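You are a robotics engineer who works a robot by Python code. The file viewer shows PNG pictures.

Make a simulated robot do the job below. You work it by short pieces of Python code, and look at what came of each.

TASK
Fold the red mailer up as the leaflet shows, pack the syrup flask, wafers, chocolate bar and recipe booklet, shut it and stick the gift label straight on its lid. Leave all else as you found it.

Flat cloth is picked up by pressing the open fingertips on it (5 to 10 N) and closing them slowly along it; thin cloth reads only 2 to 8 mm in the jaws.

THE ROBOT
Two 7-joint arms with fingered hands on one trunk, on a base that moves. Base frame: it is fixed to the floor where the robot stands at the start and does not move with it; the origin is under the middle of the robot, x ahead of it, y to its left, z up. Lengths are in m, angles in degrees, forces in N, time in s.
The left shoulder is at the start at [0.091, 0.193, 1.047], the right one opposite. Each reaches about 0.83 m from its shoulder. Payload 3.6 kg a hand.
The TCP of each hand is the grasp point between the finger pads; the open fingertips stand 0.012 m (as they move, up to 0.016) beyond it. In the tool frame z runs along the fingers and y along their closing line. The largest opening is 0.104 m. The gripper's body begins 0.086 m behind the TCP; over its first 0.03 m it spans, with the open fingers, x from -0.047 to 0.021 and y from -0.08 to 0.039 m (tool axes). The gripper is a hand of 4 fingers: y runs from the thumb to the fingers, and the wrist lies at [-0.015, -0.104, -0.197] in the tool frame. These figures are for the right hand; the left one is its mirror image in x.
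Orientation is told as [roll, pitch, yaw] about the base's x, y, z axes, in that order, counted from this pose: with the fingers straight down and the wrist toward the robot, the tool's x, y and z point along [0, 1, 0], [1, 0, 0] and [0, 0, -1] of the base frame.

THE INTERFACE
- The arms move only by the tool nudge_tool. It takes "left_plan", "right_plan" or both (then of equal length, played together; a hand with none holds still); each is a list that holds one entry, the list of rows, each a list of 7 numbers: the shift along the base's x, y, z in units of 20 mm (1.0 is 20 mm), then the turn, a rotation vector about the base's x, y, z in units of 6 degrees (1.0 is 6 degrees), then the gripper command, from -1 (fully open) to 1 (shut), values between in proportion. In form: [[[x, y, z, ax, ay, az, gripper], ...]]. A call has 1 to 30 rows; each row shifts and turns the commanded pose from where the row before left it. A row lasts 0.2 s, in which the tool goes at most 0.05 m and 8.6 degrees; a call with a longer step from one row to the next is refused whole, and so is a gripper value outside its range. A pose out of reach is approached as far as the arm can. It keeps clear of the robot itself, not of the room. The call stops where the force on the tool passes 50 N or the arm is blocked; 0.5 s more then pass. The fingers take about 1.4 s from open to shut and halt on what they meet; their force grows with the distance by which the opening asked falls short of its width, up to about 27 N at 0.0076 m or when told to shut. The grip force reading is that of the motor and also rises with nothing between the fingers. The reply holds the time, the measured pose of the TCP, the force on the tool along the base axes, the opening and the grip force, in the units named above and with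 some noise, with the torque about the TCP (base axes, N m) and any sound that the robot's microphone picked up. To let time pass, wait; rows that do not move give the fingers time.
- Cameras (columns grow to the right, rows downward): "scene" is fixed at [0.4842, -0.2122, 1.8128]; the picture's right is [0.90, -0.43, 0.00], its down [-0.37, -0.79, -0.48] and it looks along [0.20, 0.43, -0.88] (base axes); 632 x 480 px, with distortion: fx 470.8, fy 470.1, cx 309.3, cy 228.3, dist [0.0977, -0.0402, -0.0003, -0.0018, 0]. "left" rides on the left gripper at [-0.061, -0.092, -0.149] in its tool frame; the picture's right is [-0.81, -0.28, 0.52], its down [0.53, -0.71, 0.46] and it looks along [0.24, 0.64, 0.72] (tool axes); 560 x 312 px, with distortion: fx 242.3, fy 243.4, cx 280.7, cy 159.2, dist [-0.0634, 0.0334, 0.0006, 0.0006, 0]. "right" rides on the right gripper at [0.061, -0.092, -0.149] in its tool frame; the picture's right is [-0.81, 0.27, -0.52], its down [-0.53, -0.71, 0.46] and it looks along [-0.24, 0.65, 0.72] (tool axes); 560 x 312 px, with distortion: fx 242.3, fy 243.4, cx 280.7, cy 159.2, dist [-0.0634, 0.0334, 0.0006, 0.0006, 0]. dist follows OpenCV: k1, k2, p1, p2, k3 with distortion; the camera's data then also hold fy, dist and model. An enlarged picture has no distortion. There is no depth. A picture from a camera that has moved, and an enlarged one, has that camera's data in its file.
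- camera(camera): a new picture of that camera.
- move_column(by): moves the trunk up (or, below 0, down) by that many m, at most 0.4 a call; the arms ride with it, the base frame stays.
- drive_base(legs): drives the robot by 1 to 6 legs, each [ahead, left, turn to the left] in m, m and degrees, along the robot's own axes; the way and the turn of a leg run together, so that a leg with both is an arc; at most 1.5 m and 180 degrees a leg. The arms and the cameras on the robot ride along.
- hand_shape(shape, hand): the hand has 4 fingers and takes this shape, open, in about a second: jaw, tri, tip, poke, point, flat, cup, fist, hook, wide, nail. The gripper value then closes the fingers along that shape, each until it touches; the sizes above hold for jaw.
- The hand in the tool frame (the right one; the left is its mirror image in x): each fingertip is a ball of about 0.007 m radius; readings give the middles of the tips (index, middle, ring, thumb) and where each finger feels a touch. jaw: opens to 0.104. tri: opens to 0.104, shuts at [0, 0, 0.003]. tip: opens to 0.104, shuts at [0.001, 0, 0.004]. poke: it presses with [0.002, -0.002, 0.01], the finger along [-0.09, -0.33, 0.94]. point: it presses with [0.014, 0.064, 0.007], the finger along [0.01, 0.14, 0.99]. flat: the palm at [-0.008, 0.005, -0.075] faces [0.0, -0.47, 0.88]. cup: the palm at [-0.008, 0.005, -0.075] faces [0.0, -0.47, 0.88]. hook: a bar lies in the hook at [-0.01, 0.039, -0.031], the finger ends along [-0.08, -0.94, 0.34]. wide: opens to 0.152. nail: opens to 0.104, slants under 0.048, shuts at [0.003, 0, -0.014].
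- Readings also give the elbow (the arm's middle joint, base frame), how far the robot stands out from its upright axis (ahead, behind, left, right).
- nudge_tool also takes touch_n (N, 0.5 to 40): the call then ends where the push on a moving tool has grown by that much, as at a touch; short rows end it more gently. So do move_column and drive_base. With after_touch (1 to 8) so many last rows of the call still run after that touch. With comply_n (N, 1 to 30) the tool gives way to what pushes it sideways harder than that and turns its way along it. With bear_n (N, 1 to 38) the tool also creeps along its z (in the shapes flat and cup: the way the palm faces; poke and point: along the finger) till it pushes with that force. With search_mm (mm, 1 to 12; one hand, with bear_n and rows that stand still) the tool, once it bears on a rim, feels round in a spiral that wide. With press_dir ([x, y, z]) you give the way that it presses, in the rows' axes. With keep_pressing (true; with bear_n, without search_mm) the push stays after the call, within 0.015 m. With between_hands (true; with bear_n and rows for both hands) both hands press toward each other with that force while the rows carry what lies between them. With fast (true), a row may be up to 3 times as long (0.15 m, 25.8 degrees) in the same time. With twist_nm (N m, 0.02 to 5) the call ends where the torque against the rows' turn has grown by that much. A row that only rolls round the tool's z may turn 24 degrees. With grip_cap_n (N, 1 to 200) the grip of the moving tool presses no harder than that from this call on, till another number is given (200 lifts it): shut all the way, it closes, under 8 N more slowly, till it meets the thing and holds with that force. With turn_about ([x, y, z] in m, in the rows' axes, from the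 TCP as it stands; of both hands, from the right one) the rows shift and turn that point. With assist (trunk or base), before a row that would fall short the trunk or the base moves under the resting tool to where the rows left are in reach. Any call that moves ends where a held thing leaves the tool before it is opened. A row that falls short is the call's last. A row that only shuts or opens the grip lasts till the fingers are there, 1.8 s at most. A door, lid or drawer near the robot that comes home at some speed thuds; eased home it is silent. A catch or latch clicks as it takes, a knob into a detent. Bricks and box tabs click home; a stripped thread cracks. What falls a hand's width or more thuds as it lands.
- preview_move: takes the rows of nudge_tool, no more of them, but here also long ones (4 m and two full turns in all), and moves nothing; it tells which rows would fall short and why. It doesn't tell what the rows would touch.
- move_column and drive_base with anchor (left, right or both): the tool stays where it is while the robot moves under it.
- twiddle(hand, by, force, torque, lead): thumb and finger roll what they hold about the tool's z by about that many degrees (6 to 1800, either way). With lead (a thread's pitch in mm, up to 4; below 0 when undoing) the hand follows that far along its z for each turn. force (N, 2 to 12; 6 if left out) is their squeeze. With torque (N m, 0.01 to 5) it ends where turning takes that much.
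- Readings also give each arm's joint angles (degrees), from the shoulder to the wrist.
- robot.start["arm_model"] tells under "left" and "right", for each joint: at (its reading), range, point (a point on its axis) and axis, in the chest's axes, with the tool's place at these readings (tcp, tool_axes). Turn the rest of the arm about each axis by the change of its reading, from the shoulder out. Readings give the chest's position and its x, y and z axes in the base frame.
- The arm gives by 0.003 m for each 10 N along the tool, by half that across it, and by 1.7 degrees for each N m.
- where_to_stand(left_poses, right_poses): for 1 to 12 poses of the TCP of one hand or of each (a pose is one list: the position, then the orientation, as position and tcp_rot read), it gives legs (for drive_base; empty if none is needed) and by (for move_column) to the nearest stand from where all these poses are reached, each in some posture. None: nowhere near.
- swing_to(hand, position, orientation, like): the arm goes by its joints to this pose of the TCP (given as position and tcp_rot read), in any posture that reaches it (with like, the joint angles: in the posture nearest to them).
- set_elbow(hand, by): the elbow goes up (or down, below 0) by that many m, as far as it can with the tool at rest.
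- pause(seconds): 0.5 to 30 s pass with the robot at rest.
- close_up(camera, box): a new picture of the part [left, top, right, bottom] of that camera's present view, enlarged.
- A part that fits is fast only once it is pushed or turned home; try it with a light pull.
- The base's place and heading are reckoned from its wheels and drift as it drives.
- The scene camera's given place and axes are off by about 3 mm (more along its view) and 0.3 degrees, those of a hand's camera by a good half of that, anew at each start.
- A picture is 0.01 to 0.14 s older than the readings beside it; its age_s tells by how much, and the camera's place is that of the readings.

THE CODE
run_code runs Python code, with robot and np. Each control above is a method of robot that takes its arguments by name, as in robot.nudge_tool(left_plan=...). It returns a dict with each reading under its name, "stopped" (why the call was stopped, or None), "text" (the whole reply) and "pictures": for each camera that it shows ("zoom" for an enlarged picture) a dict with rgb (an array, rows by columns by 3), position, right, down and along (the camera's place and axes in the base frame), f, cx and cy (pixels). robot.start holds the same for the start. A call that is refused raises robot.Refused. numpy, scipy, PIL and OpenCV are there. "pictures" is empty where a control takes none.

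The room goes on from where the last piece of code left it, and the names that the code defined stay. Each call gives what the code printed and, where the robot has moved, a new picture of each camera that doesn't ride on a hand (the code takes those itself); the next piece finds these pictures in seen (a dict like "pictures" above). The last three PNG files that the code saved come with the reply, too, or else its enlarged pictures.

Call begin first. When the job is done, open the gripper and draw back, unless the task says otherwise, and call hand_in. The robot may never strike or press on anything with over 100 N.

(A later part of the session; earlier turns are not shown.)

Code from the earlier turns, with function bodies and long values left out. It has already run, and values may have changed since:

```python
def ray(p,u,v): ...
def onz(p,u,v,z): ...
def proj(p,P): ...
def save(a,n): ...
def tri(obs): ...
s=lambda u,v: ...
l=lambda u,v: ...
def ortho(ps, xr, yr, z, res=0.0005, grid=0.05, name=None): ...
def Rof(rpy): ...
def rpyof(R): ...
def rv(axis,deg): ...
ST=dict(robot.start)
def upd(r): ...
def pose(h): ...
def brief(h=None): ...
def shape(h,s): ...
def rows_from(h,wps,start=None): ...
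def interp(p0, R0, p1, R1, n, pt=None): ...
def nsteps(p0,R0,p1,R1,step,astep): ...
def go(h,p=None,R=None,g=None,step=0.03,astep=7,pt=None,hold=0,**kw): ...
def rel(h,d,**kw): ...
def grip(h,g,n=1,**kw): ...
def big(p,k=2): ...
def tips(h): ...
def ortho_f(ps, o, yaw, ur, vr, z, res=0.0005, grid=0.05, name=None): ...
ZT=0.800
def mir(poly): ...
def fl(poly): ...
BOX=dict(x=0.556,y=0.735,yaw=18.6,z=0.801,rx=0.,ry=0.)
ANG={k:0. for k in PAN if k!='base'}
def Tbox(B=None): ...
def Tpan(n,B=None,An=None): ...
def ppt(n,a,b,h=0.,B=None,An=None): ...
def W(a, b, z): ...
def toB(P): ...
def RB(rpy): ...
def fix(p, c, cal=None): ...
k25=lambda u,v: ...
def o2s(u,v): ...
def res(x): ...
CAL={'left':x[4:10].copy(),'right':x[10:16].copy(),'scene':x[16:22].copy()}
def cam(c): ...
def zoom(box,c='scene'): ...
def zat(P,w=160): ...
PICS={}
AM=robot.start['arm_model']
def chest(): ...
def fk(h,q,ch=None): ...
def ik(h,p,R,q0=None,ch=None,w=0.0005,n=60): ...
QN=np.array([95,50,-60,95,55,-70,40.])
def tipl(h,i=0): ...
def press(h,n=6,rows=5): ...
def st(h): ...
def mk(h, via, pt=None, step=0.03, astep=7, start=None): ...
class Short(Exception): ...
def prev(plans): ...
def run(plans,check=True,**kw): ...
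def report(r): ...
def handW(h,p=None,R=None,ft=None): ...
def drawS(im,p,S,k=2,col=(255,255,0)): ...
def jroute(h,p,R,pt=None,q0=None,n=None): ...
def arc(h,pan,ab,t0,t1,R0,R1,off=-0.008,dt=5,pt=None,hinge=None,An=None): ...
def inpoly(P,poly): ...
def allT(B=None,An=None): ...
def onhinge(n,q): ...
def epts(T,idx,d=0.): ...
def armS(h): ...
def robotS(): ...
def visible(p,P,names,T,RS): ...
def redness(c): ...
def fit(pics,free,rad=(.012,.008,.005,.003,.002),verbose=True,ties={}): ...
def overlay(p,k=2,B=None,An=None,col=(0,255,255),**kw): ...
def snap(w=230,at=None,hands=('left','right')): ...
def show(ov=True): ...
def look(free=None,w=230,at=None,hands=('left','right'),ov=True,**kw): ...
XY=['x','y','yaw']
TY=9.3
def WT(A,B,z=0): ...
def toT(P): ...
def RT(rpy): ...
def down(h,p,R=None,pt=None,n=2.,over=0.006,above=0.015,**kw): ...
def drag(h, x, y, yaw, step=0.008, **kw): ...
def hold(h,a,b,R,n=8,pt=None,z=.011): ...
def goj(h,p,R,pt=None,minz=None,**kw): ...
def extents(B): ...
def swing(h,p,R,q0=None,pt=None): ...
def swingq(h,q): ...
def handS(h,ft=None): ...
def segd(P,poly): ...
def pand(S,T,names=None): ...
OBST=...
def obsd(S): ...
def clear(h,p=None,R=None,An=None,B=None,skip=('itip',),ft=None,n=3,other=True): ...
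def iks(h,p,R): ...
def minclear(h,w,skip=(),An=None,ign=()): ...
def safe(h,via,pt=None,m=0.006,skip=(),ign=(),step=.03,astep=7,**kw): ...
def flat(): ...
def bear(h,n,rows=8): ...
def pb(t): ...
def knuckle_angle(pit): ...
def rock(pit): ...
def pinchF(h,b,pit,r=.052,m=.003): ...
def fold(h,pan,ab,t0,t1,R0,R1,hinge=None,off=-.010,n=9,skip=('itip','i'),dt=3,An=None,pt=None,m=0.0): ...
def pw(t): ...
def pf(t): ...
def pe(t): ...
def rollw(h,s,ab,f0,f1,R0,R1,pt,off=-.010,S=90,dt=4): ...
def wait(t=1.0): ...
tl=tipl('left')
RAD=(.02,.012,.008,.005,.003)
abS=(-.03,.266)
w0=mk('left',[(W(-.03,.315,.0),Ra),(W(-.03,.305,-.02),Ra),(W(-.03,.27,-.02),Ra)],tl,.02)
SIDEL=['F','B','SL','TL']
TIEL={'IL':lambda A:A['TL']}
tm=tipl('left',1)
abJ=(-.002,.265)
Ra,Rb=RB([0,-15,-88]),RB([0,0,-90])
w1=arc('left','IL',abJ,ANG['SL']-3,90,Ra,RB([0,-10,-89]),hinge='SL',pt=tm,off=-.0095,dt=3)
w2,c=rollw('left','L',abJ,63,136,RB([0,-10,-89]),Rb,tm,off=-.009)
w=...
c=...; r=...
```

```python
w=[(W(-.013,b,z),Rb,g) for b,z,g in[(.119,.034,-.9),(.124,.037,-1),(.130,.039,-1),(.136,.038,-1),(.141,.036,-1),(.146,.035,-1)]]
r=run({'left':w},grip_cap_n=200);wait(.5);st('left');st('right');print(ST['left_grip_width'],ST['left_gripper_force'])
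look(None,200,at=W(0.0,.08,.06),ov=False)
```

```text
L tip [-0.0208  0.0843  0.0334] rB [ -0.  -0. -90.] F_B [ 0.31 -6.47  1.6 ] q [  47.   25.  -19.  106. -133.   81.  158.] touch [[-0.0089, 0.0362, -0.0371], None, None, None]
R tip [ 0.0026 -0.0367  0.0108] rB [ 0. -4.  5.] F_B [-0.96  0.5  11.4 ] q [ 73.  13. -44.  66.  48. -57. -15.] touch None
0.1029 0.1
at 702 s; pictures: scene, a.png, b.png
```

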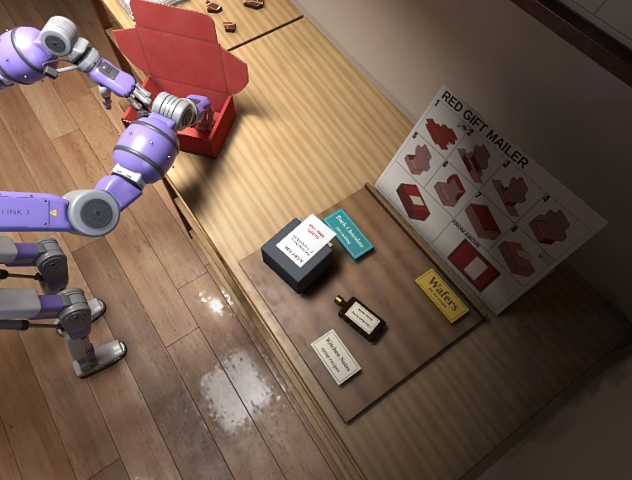

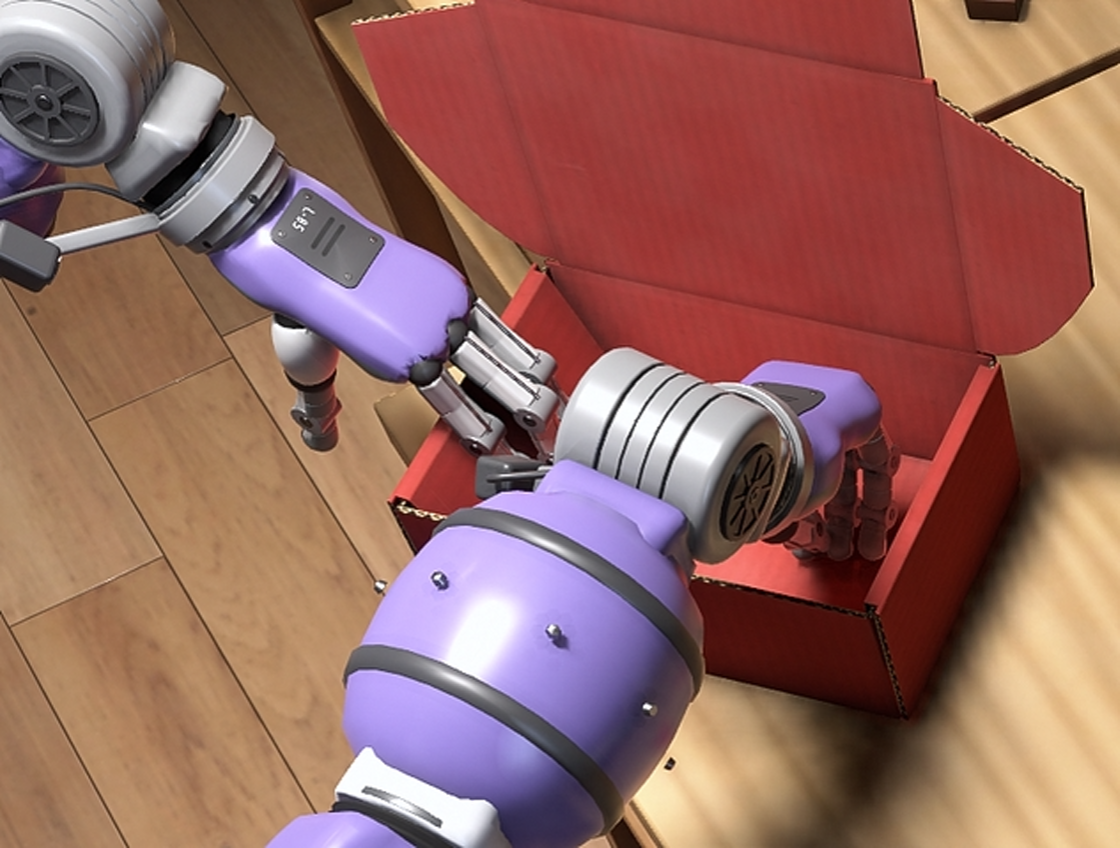

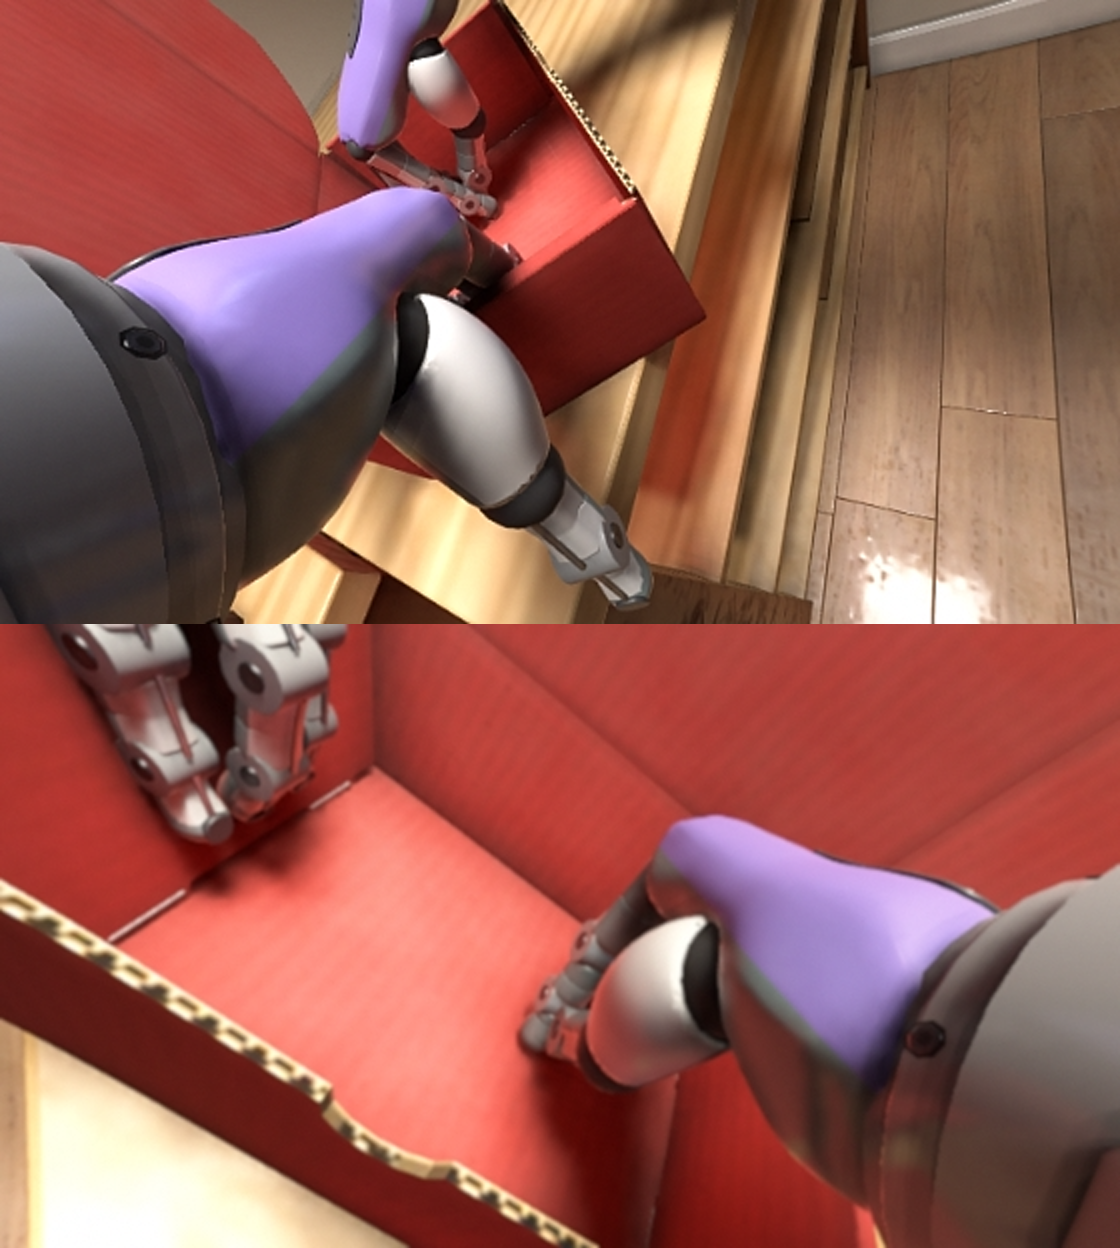

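```python
import inspect
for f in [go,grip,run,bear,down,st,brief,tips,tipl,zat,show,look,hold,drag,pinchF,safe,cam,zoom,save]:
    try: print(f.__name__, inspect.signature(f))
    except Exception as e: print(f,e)
wait(0.5)
st('left'); st('right')
print(BOX, ANG)
im=zat(W(0,0.05,0.04),0.4)
```

```text
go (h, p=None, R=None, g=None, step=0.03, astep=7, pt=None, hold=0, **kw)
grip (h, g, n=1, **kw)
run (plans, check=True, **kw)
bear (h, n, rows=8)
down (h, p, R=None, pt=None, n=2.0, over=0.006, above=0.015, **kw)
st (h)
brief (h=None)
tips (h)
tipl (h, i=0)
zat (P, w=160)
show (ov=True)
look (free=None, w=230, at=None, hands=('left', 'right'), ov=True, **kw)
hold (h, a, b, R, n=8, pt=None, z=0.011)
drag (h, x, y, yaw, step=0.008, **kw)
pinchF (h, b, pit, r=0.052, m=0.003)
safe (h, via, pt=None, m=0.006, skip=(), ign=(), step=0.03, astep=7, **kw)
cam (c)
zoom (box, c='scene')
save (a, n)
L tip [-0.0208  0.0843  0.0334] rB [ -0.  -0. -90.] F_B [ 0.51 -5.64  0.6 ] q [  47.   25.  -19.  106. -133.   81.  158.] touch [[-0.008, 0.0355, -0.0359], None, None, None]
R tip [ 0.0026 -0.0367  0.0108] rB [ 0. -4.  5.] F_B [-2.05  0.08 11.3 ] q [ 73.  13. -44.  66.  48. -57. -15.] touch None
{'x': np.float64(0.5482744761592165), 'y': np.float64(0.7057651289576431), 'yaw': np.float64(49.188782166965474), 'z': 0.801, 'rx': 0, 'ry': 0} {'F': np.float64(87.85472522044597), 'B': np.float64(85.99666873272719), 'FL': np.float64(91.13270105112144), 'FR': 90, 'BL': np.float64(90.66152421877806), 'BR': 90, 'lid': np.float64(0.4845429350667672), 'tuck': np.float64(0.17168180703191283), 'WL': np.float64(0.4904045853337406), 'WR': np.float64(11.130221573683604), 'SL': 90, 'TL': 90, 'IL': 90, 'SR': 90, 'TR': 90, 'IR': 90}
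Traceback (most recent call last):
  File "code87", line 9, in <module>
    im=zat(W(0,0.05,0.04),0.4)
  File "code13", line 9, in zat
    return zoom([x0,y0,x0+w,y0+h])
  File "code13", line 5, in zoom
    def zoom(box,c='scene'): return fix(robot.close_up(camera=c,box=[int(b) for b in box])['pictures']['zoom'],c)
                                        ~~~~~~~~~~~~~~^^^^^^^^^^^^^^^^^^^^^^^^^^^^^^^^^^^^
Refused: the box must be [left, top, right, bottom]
at 703 s; pictures: scene
```

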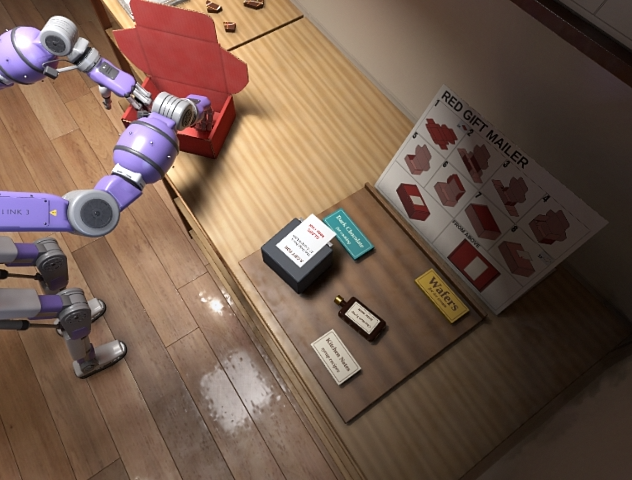

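```python
im=zat(W(0,0.06,0.04),150)
save(im['rgb'] if isinstance(im,dict) else im,'a.png')
p=cam('left'); save(big(p['rgb']) if False else p['rgb'],'b.png')
p=cam('right'); save(p['rgb'],'c.png')
print(ST['left'] if 'left' in ST else ST.keys())
print([toB(t).round(4) for t in tips('left')])
```

```text
dict_keys(['stopped', 'text', 'time', 'left_position', 'left_tcp_rot', 'left_wrist_force', 'left_torque', 'left_grip_width', 'left_gripper_force', 'left_shape', 'left_fingertips', 'left_joint angles', 'left_elbow', 'right_position', 'right_tcp_rot', 'right_wrist_force', 'right_torque', 'right_grip_width', 'right_gripper_force', 'right_shape', 'right_fingertips', 'right_joint angles', 'right_elbow', 'trunk travel left (down, up)', 'robot x, y, heading', 'stands out', 'chest position', 'chest axes', 'pictures', 'arm_model', "right joints allow a turn about the tool's z of", 'right_touch', 'stopped in row 27 (right hand)', 'stopped in row 20 (right hand)', 'left_mean force', 'right_mean force', 'stopped in row 15 (right hand)', 'right_still pressing with', 'left hand out of reach, approached as far as the arm can', "left joints allow a turn about the tool's z of", 'left_touch', 'stopped in row 8 (right hand)', 'stopped in row 4 (right hand)', 'stopped in row 9 (right hand)', 'stopped in row 9 (left hand)', 'stopped in row 8 (left hand)', 'stopped in row 7 (right hand)', 'stopped in row 11 (right hand)', 'stopped in row 7 (left hand)', 'stopped in row 6 (left hand)', 'heard'])
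[array([-0.0208,  0.0843,  0.0334]), array([-0.0033,  0.0847,  0.0323]), array([0.0111, 0.0839, 0.037 ]), array([-0.0144,  0.2038,  0.0342])]
at 703 s; pictures: a.png, b.png, c.png
```

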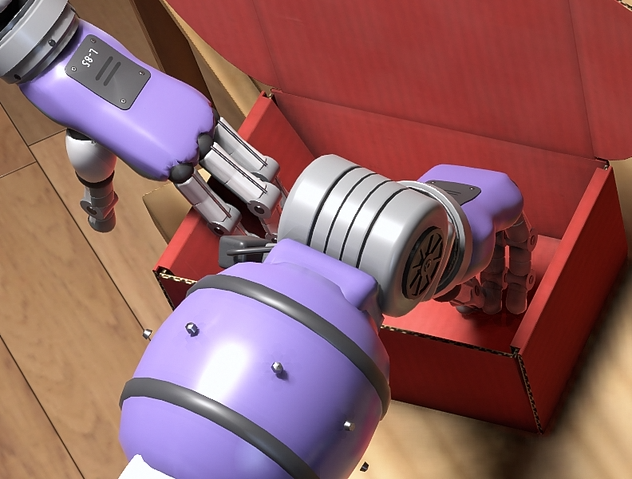

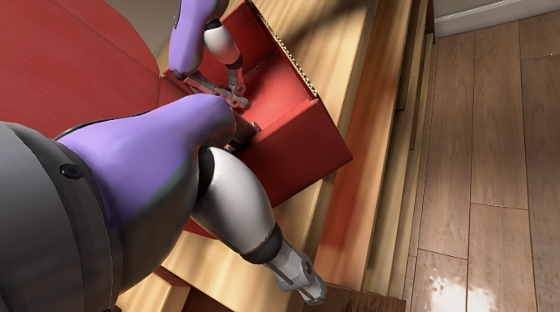

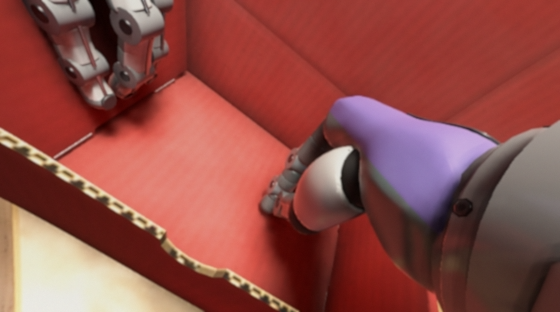

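```python
R=RB([0,0,-90])
def stt():
    print('w',round(ST['left_grip_width'],4),'gf',ST['left_gripper_force'],'tips',[toB(t).round(3).tolist() for t in tips('left')]); st('left')
for b,g in [(0.138,-0.75),(0.130,-0.45),(0.122,-0.15),(0.115,0.15)]:
    run({'left':[(W(-0.011,b,0.034),R,g)]*2})
    stt()
p=cam('right'); save(big(p),'c.png')
```

```text
w 0.0944 gf 14.6 tips [[-0.017, 0.088, 0.029], [0.001, 0.086, 0.028], [0.017, 0.087, 0.033], [-0.012, 0.179, 0.026]]
L tip [-0.0166  0.0882  0.0291] rB [ -0.  -0. -90.] F_B [-1.25 -1.61  0.2 ] q [  48.   25.  -19.  104. -133.   81.  157.] touch [[-0.0061, 0.046, 0.0071], None, None, None]
w 0.0771 gf 0.1 tips [[-0.018, 0.084, 0.03], [-0.0, 0.085, 0.029], [0.015, 0.086, 0.033], [-0.012, 0.176, 0.029]]
L tip [-0.0183  0.0841  0.0296] rB [  0.   0. -90.] F_B [ 0.02 -0.64  0.9 ] q [  49.   24.  -20.  103. -134.   81.  158.] touch [[-0.0061, 0.0397, 0.0061], [0.012, 0.0402, 0.0058], None, None]
w 0.0655 gf 4.9 tips [[-0.015, 0.08, 0.03], [0.001, 0.079, 0.03], [0.017, 0.081, 0.034], [-0.01, 0.158, 0.032]]
L tip [-0.0149  0.0797  0.03  ] rB [  0.   0. -90.] F_B [-0.23 -1.26  0.9 ] q [  50.   22.  -21.  102. -134.   81.  158.] touch [[-0.0059, 0.0384, 0.0072], [0.0109, 0.0374, 0.0081], None, None]
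w 0.0495 gf 4.7 tips [[-0.017, 0.08, 0.032], [-0.0, 0.08, 0.031], [0.016, 0.081, 0.035], [-0.011, 0.141, 0.032]]
L tip [-0.0171  0.08    0.0317] rB [ -0.   0. -90.] F_B [ 0.6  -0.54  1.2 ] q [  51.   22.  -21.  100. -135.   81.  158.] touch [[-0.0064, 0.0288, 0.0065], [0.0111, 0.0292, 0.007], [0.0278, 0.0269, 0.0022], None]
at 708 s; pictures: scene, c.png
```

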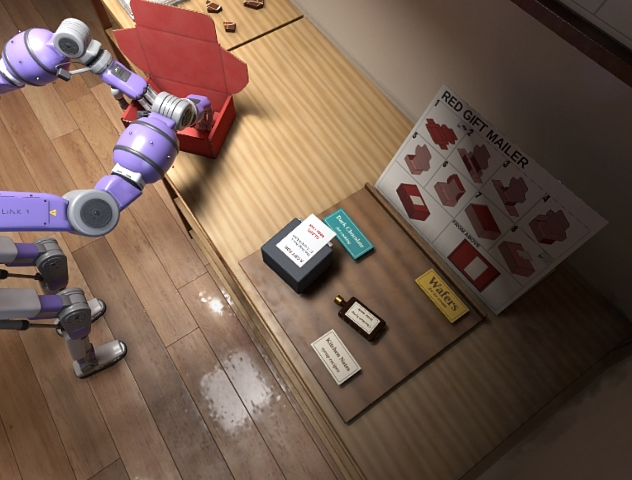

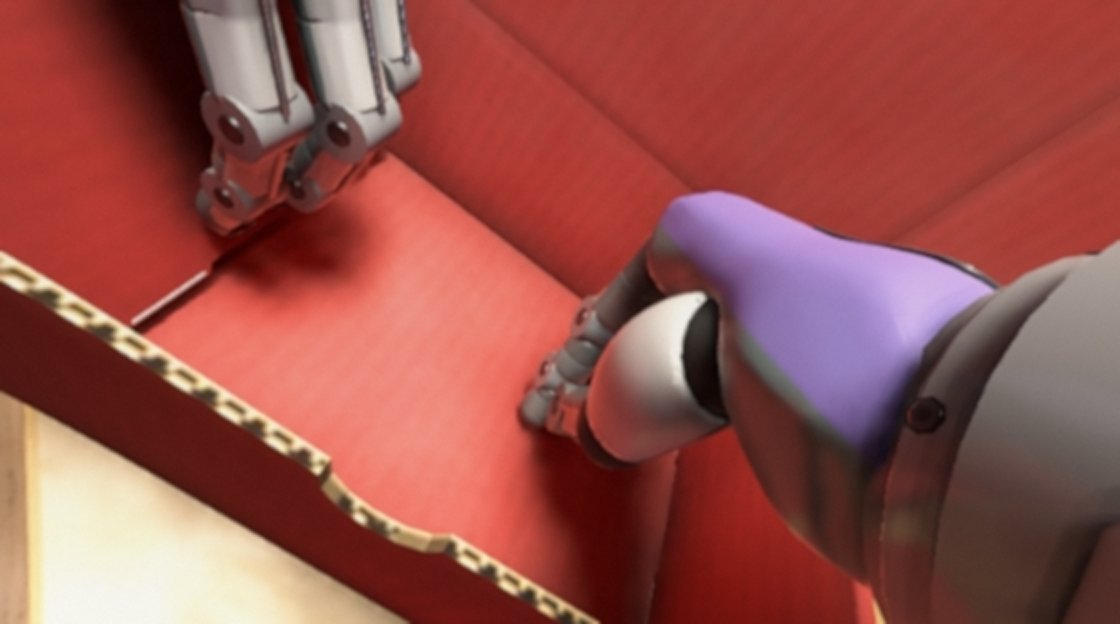

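```python
for g in (0.35,0.55,0.7):
    r=grip('left',g,2); stt(); print(r.get('heard'))
p=cam('right'); save(big(p),'c.png')
```

```text
w 0.0326 gf 0.1 tips [[-0.017, 0.09, 0.031], [-0.001, 0.089, 0.032], [0.017, 0.089, 0.034], [-0.011, 0.138, 0.033]]
L tip [-0.0173  0.0896  0.0312] rB [ -0.   0. -90.] F_B [ 0.64 -2.88  0.8 ] q [  51.   22.  -21.  100. -135.   81.  158.] touch [[-0.0058, 0.0191, 0.0061], [0.0107, 0.0195, 0.0061], None, None]
None
w 0.0261 gf 8.0 tips [[-0.017, 0.095, 0.03], [-0.001, 0.094, 0.031], [0.016, 0.094, 0.034], [-0.012, 0.129, 0.033]]
L tip [-0.0172  0.0945  0.0299] rB [ -0.  -0. -90.] F_B [ 0.16 -3.56  1.3 ] q [  51.   22.  -21.  100. -135.   80.  158.] touch [[-0.0056, 0.0152, 0.0051], [0.0106, 0.015, 0.0055], [0.0272, 0.0139, 0.0025], [-0.0004, -0.0072, 0.0016]]
None
w 0.0198 gf 22.3 tips [[-0.017, 0.102, 0.03], [0.001, 0.1, 0.03], [0.017, 0.101, 0.034], [-0.012, 0.126, 0.033]]
L tip [-0.0173  0.1017  0.0304] rB [ -0.   0. -90.] F_B [-0.02  1.7   0.7 ] q [  51.   22.  -21.  100. -135.   81.  158.] touch [[-0.0069, 0.0112, 0.0037], [0.0112, 0.0108, 0.0043], [0.027, 0.0107, 0.0004], [-0.0017, -0.0047, 0.0012]]
None
at 712 s; pictures: scene, c.png
```

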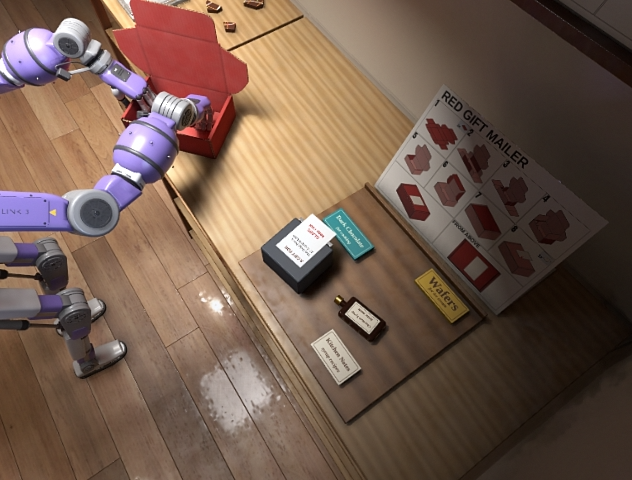

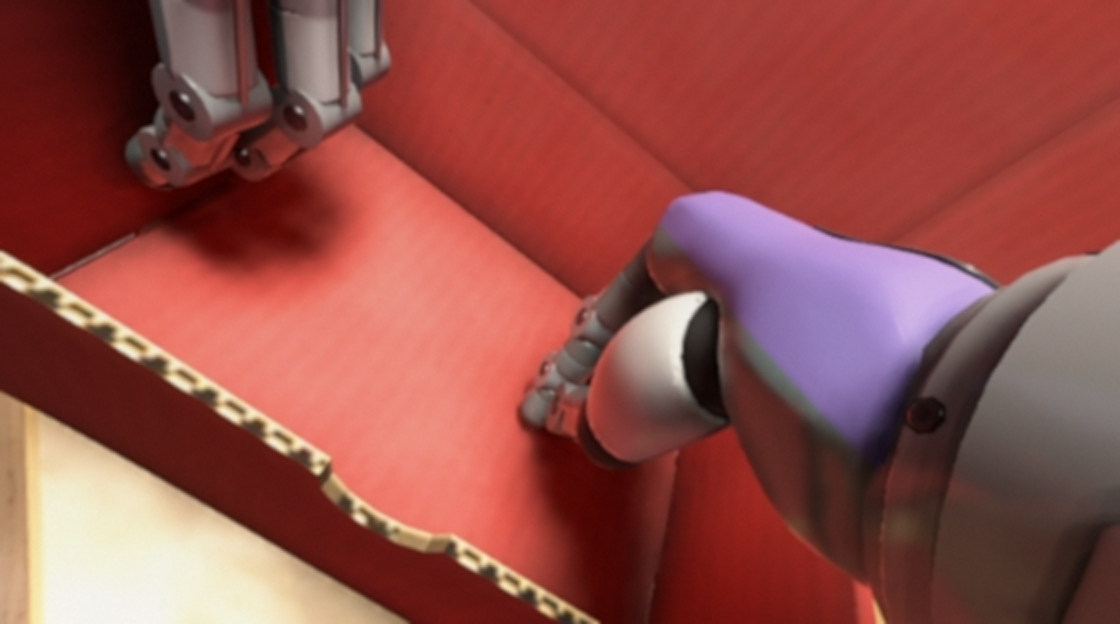

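```python
for g in (0.82,1.0):
    r=grip('left',g,3); stt(); print(r.get('heard'))
p=cam('right'); save(big(p),'c.png')
```

```text
w 0.0107 gf 13.2 tips [[-0.018, 0.105, 0.031], [0.0, 0.105, 0.031], [0.016, 0.102, 0.035], [-0.012, 0.124, 0.033]]
L tip [-0.0184  0.1051  0.0313] rB [ -0.   0. -90.] F_B [-0.45  2.51  1.4 ] q [  51.   22.  -21.  101. -135.   81.  158.] touch [[-0.0073, 0.0072, 0.003], [0.0105, 0.0062, 0.0037], [0.0274, 0.0059, -0.0012], [-0.0017, -0.0031, 0.0014]]
None
  > heard: click, click
w 0.0106 gf 27.1 tips [[-0.017, 0.105, 0.031], [-0.001, 0.106, 0.031], [0.016, 0.104, 0.035], [-0.012, 0.123, 0.033]]
L tip [-0.0172  0.1053  0.0309] rB [ -0.   0. -90.] F_B [-0.3   4.63  1.1 ] q [  51.   22.  -21.  101. -135.   81.  158.] touch [[-0.0051, 0.007, 0.0029], [0.0098, 0.0074, 0.0024], [0.0269, 0.0061, -0.0011], [-0.001, -0.0025, 0.0007]]
click, click
at 714 s; pictures: scene, c.png
```

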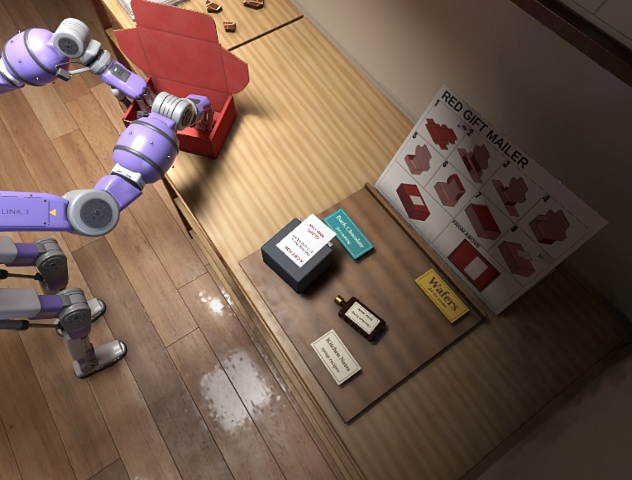

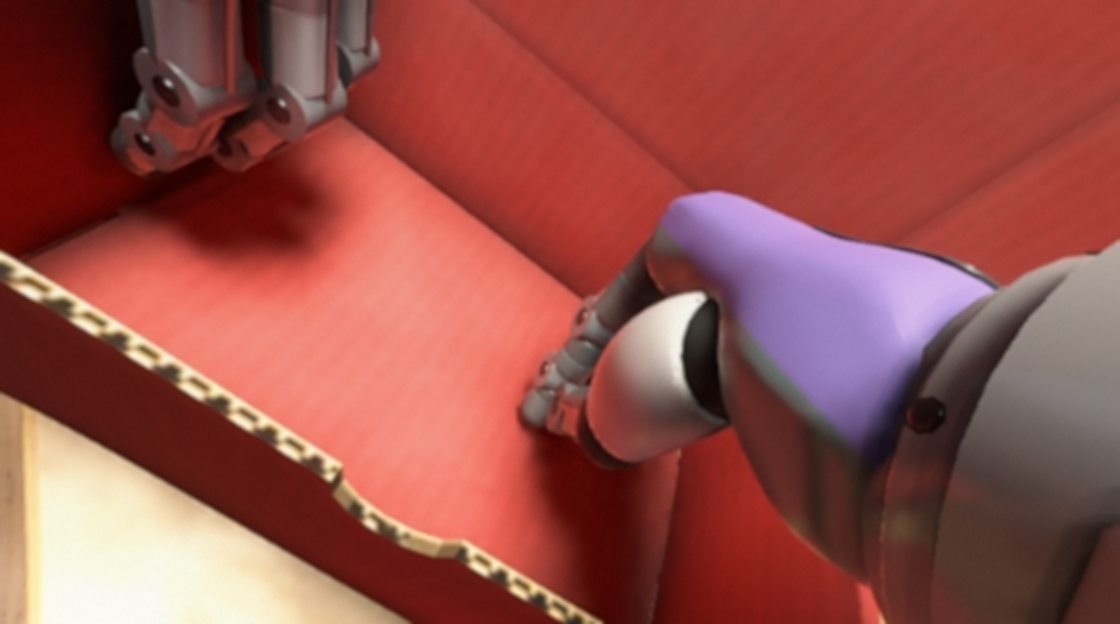

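```python
r=grip('left',0.5,2); stt()
go('left',W(-0.011,0.115,0.12),R,step=0.015); st('left')
p=cam('right'); save(big(p),'c.png')
print(OBST)
```

```text
> heard: click, click
w 0.0272 gf 0.0 tips [[-0.017, 0.095, 0.03], [-0.001, 0.095, 0.03], [0.017, 0.093, 0.033], [-0.012, 0.136, 0.032]]
L tip [-0.0169  0.0953  0.0303] rB [ -0.   0. -90.] F_B [-0.73  0.69  0.4 ] q [  51.   22.  -21.  100. -135.   81.  158.] touch None
L tip [-0.0154  0.0951  0.1154] rB [  0.   0. -90.] F_B [ 0.31 -0.66  0.  ] q [  59.   23.  -20.  107. -131.   92.  165.] touch None
{'table': ((0.004, 0.66), (-1.0, 0.28), (-0.8, 0)), 'table2': ((0.135, 0.66), (0.29, 1.2), (-0.8, 0)), 'choc': ((0.165, 0.6), (0.32, 0.8), (0, 0.03)), 'board': ((0.03, 0.42), (-0.77, -0.338), (0, 0.017)), 'disp': ((0.075, 0.22), (-0.49, -0.35), (0, 0.095)), 'leaflet': ((0.42, 0.66), (-0.8, -0.34), (0, 0.32))}
at 717 s; pictures: scene, c.png
```

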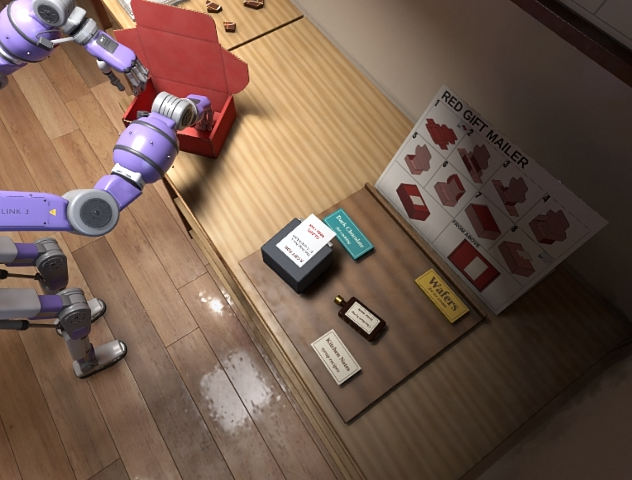

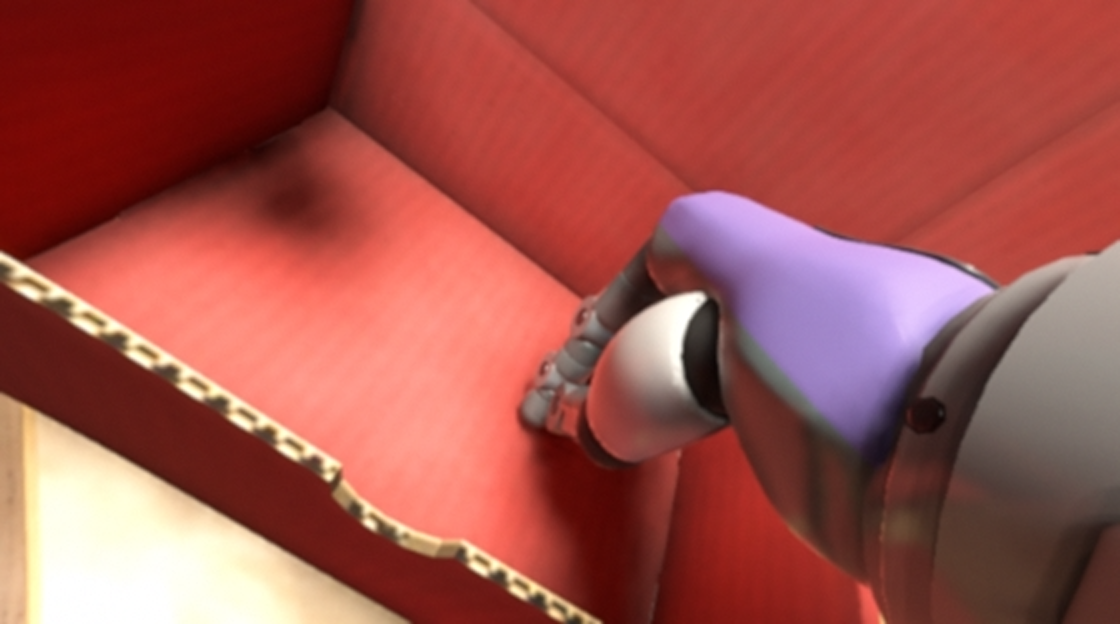

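```python
print(QN, CAL)
a=zoom([255,195,385,295]); b=zoom([300,280,400,390]); c=zoom([400,255,490,330])
save(a['rgb'],'a.png');save(b['rgb'],'b.png');save(c['rgb'],'c.png')
```

```text
[ 95.  50. -60.  95.  55. -70.  40.] {'left': array([ 0.0021, -0.0001,  0.002 , -0.0005,  0.0007,  0.0005]), 'right': array([ 0.0005,  0.0002, -0.0001, -0.0005, -0.0035,  0.0013]), 'scene': array([ 0.0091,  0.0047, -0.0011, -0.0006, -0.0016, -0.0051])}
at 717 s; pictures: a.png, b.png, c.png
```

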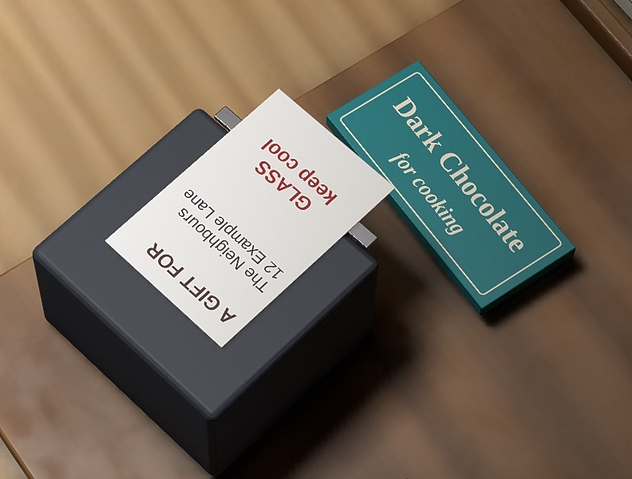

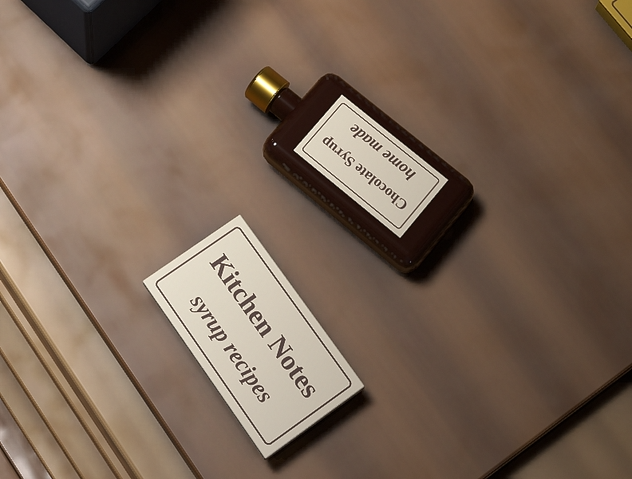

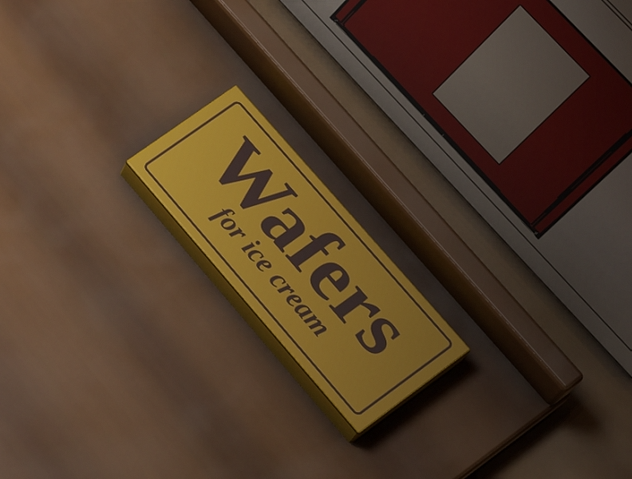

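```python
print(toT(pose('left')[0]), toT(pose('right')[0]))
Rl=pose('left')[1]
via=[(W(-0.03,0.13,0.16),Rl),(WT(-0.03,0.30,0.22),RT([0,0,-50]))]
w=mk('left',via); print(minclear('left',w)); print(prev({'left':w}))
print(iks('left',*via[-1]))
for P,rp in [((0.0,0.36,0.25),[0,-10,-20]),((0.05,0.40,0.25),[0,-20,-20])]:
    print(ik('left',WT(*P),RT(rp),QN)[:3])
```

```text
[0.0325 0.1701 0.1192] [0.1435 0.0596 0.0138]
(0.0473, 'WL', 'rtip', 5, 7)
[]
([61, 55, -13, 118, -98, 89, 170], 0)
(array([ 87.3197,  84.8467, -52.3395, 122.5428,  77.3011, -54.0733,  20.9851]), np.float64(1.1102230246251565e-16), np.float64(8.811168182783548e-15))
(array([ 82.6478,  85.4187, -52.762 , 112.1413,  81.0642, -37.8161,   9.5192]), np.float64(1.6653345369377348e-16), np.float64(1.3907083840807964e-14))
at 717 s; pictures: scene
```

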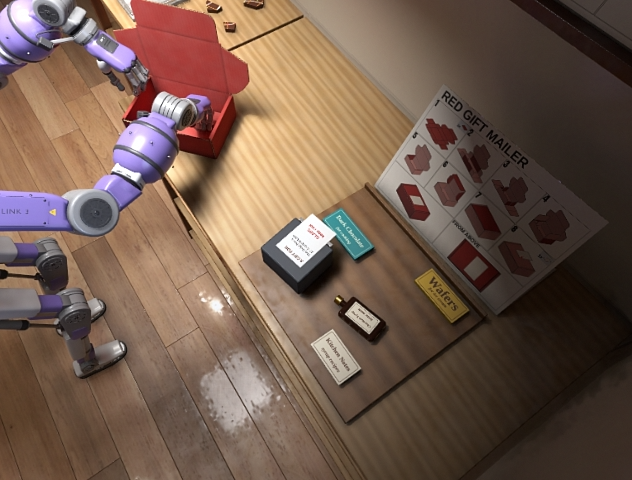

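```python
via=[(W(-0.03,0.13,0.16),Rl),(WT(-0.03,0.30,0.22),RT([0,0,-50])),(WT(-0.05,0.45,0.25),RT([0,-10,-30]))]
safe('left',via); st('left')
qa=np.array(ST['left_joint angles'],float)
qb=ik('left',WT(-0.03,0.48,0.25),RT([0,-10,0]),QN)[0]
w=[fk('left',qa+(qb-qa)*t)[:2]+(None,) for t in np.linspace(0,1,15)]
print(qb.round(), minclear('left',w)); print([toT(x[0]).round(2).tolist() for x in w])
```

```text
L tip [0.107  0.3606 0.2537] rB [ -0. -10. -70.] F_B [-0.23  0.73 -0.7 ] q [  40.   50.   30.  114. -102.   98.  162.] touch None
[ 83. 102. -55. 121.  76. -46.  30.] (0.1563, 'WL', 'itip', 1, 15)
[[-0.05, 0.45, 0.25], [-0.03, 0.4, 0.29], [-0.03, 0.34, 0.33], [-0.03, 0.3, 0.37], [-0.04, 0.27, 0.41], [-0.04, 0.25, 0.45], [-0.03, 0.25, 0.48], [-0.01, 0.25, 0.5], [0.02, 0.27, 0.51], [0.04, 0.3, 0.5], [0.07, 0.34, 0.47], [0.07, 0.38, 0.42], [0.06, 0.42, 0.36], [0.03, 0.46, 0.3], [-0.03, 0.48, 0.25]]
at 721 s; pictures: scene
```

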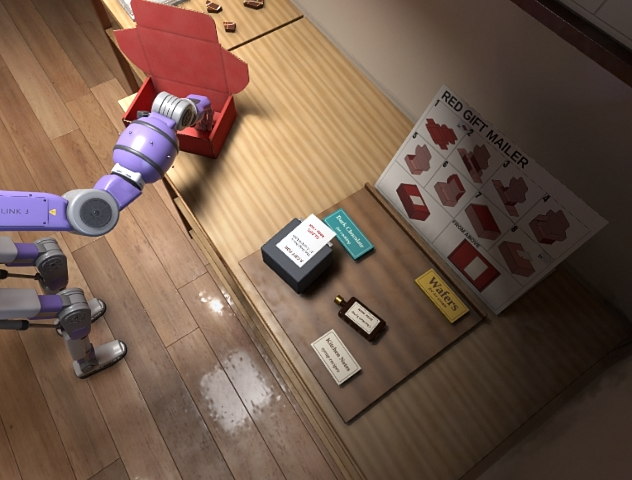

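```python
try:
    swingq('left',qb)
except Exception as e: print(e)
st('left')
Rr=pose('right')[1]
go('right',W(0.0,-0.042,0.03),Rr,step=0.008); go('right',W(-0.005,-0.03,0.13),Rr,step=0.025); st('right')
look(['x','y','yaw','lid','WL','WR','tuck','F','B'],w=200,hands=('right',))
```

```text
[ 81. 102. -54. 121.  75. -45.  31.] [-0.0305  0.4801  0.249 ]
L tip [0.1525 0.3764 0.2488] rB [ -0. -10. -40.] F_B [-0.51 -0.18  0.1 ] q [ 81. 102. -54. 121.  75. -45.  31.] touch None
R tip [-0.0063 -0.0246  0.1262] rB [-0. -4.  5.] F_B [0.01 0.14 0.7 ] q [ 79.  16. -41.  82.  48. -73.  -5.] touch None
fit {'x': 550.0, 'y': 705.7, 'yaw': 49.2, 'lid': (0.6, ''), 'WL': (2.3, 28), 'WR': (10.7, 29), 'tuck': (-0.4, 11), 'F': (87.1, 76), 'B': (85.4, 42)} med 0.38
at 729 s; pictures: scene, a.png, b.png
```

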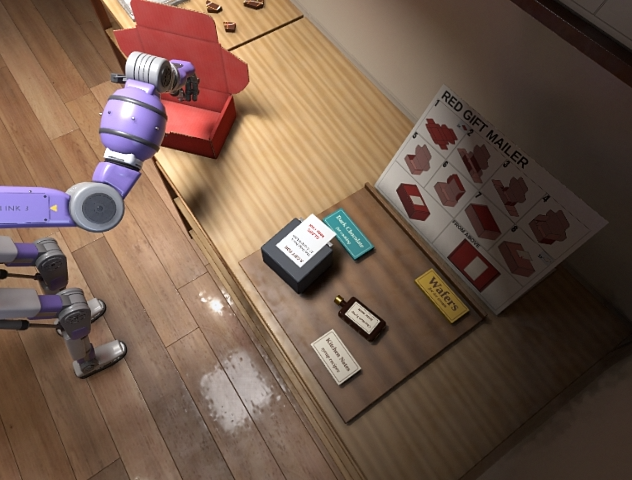

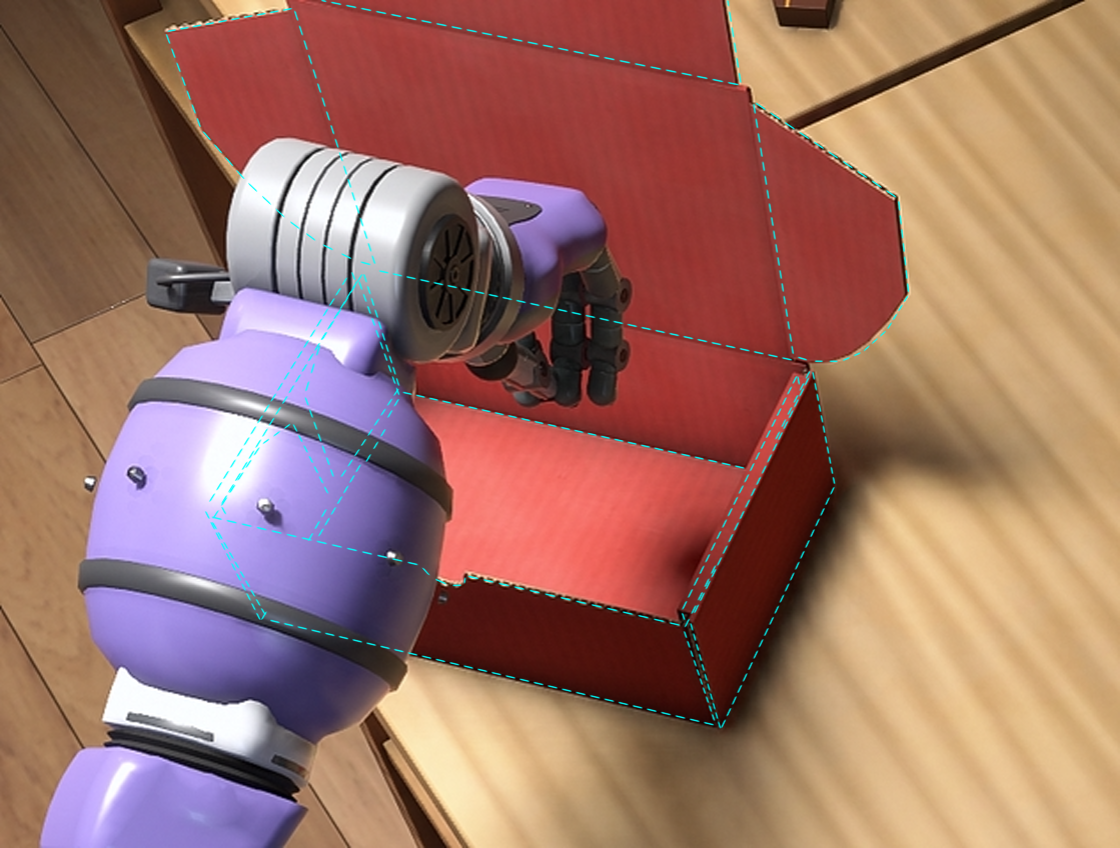

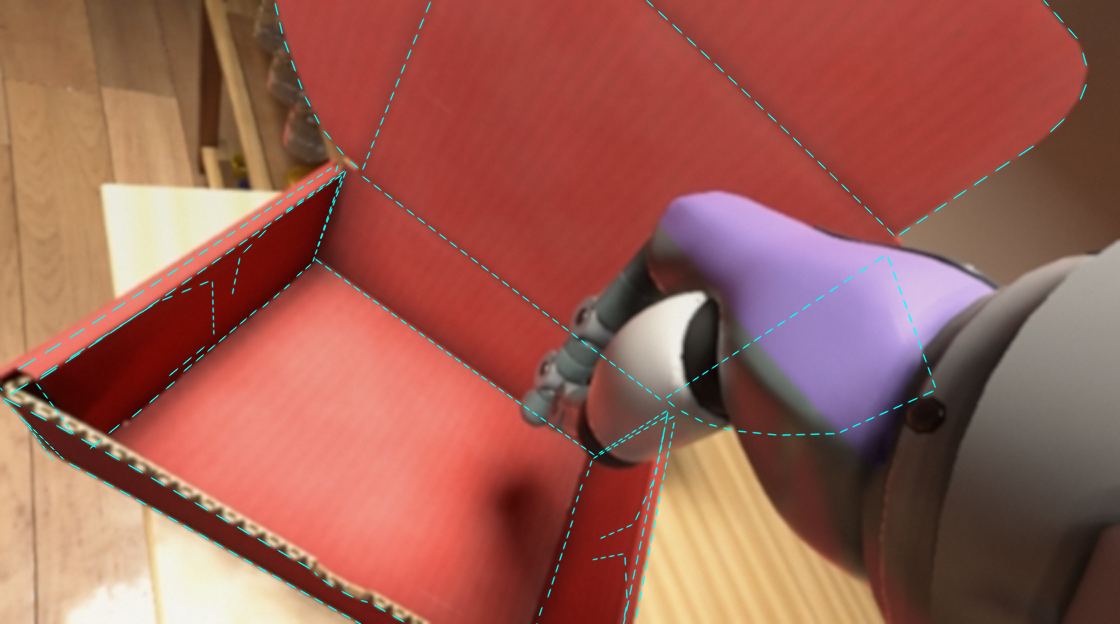

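```python
print(ST['stands out'],ST['robot x, y, heading'],ST['trunk travel left (down, up)'],ST['chest position'],ST['chest axes'])
print(AM['right']['range'])
cp,cR=chest(); print(toT(cp))
def chT(A,B,yaw=0,dz=0):
    rp=np.array(ST['robot x, y, heading']); Rz=rv([0,0,1],TY+yaw-rp[2])
    return WT(A,B,-ZT)+Rz@(cp-np.array([rp[0],rp[1],0]))+[0,0,dz], Rz@cR
picks={'flask':((0.18,-0.61,0.025),12),'waf':((0.355,-0.67,0.022),0),'choc':((0.275,-0.425,0.022),0),'book':((0.09,-0.645,0.02),0)}
for A,B,dz in [(-0.40,-0.33,0),(-0.35,-0.33,0),(-0.32,-0.36,0),(-0.32,-0.36,-0.06)]:
    ch=chT(A,B,0,dz); print(A,B,dz)
    for k,(P,y) in picks.items():
        q,e,a,_=ik('right',WT(*P),RT([0,0,y]),QN,ch); print('  ',k,q.round(),round(e*1000))
    for z in (0.02,0.13):
      for yw in (90,70):
        q,e,a,_=ik('right',WT(0.15,-0.10,z),RT([0,0,yw]),QN,ch); print('  place',z,yw,q.round(),round(e*1000))
```

```text
[0.67, 0.26, 0.568, 0.334] [-0.0406, 0.5875, 9.0] [-0.425, 0.112] [0.005, 0.5965, 1.2004] [[0.8865, 0.1451, -0.4394], [-0.1616, 0.9869, 0.0], [0.4336, 0.071, 0.8983]]
[[-66.0, 170.0], [-23.0, 147.0], [-147.0, 147.0], [2.0, 144.0], [-164.0, 164.0], [-115.0, 115.0], [-172.0, 172.0]]
[-0.4397  0.0685  0.4004]
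-0.4 -0.33 0
   flask [ 76.  57. -65.  90.  54. -46.  26.] 0
   waf [ 97.  28. -89.  26.  90. -32.  -1.] 32
   choc [ 87.  21. -70.  64.  35. -59.  49.] 0
   book [ 66.  72. -65. 111.  38. -48.  54.] 0
  place 0.02 90 [ 94. -22. -75.  18.  94. -56. -62.] 14
  place 0.02 70 [ 92. -15. -80.  37.  78. -46. -25.] 0
  place 0.13 90 [104. -18. -75.  30.  96. -63. -50.] 0
  place 0.13 70 [102. -10. -78.  52.  77. -56. -12.] 0
-0.35 -0.33 0
   flask [ 72.  64. -65. 102.  49. -46.  34.] 0
   waf [ 89.  33. -62.  38.  65. -43.   3.] 0
   choc [ 84.  28. -72.  81.  32. -65.  57.] 0
   book [ 61.  80. -66. 120.  31. -46.  63.] 0
  place 0.02 90 [ 91. -12. -80.  45.  86. -53. -43.] 0
  place 0.02 70 [ 89.  -7. -82.  60.  64. -48.  -5.] 0
  place 0.13 90 [101.  -8. -77.  58.  87. -61. -31.] 0
  place 0.13 70 [100.  -4. -79.  70.  69. -59.   2.] 0
-0.32 -0.36 0
   flask [ 70.  66. -66. 111.  41. -49.  44.] 0
   waf [ 85.  41. -64.  59.  55. -46.  21.] 0
   choc [ 83.  27. -74.  88.  28. -70.  64.] 0
   book [ 60.  80. -68. 128.  24. -51.  71.] 0
  place 0.02 90 [ 90. -14. -83.  48.  83. -51. -36.] 0
  place 0.02 70 [ 88. -10. -84.  61.  60. -49.   2.] 0
  place 0.13 90 [101. -11. -80.  60.  85. -59. -24.] 0
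  place 0.13 70 [100.  -8. -81.  72.  66. -58.   9.] 0
-0.32 -0.36 -0.06
   flask [ 76.  69. -64. 117.  49. -56.  42.] 0
   waf [ 89.  44. -63.  66.  56. -54.  22.] 0
   choc [ 90.  29. -74.  94.  35. -76.  64.] 0
   book [ 67.  85. -65. 134.  35. -56.  66.] 0
  place 0.02 90 [ 96. -11. -81.  57.  83. -56. -28.] 0
  place 0.02 70 [ 94.  -8. -83.  68.  62. -55.   6.] 0
  place 0.13 90 [108. -10. -78.  62.  89. -63. -21.] 0
  place 0.13 70 [107.  -8. -79.  73.  72. -62.  10.] 0
at 729 s; pictures: none, as the robot has not moved
```

```python
s=fix(seen['scene'],'scene') if 'scene' in seen else cam('scene')
for u,v,z in [(128,350,0.02),(107,305,0.02),(88,310,0.45),(75,270,0.45)]:
    print(toT(onz(s,u,v,z)).round(3))
grip('right',0.3,1)
go('right',W(-0.079,0.0,0.125),RB([0,0,0]))
pinchF('right',0.0,0)
```

```text
[-0.392 -0.058 -0.78 ]
[-0.387  0.152 -0.78 ]
[-0.367 -0.064 -0.35 ]
[-0.351  0.08  -0.35 ]
R p [0.4994, 0.646, 0.8554] r [0.2, 0.2, 48.9] F [0.4, -0.6, 0.6] T [0.04, 0.0, 0.02] w 0.0001 gf 17.9 q [64.5, 22.7, -43.0, 97.8, 39.6, -73.4, 6.3]
at 737 s; pictures: scene
```

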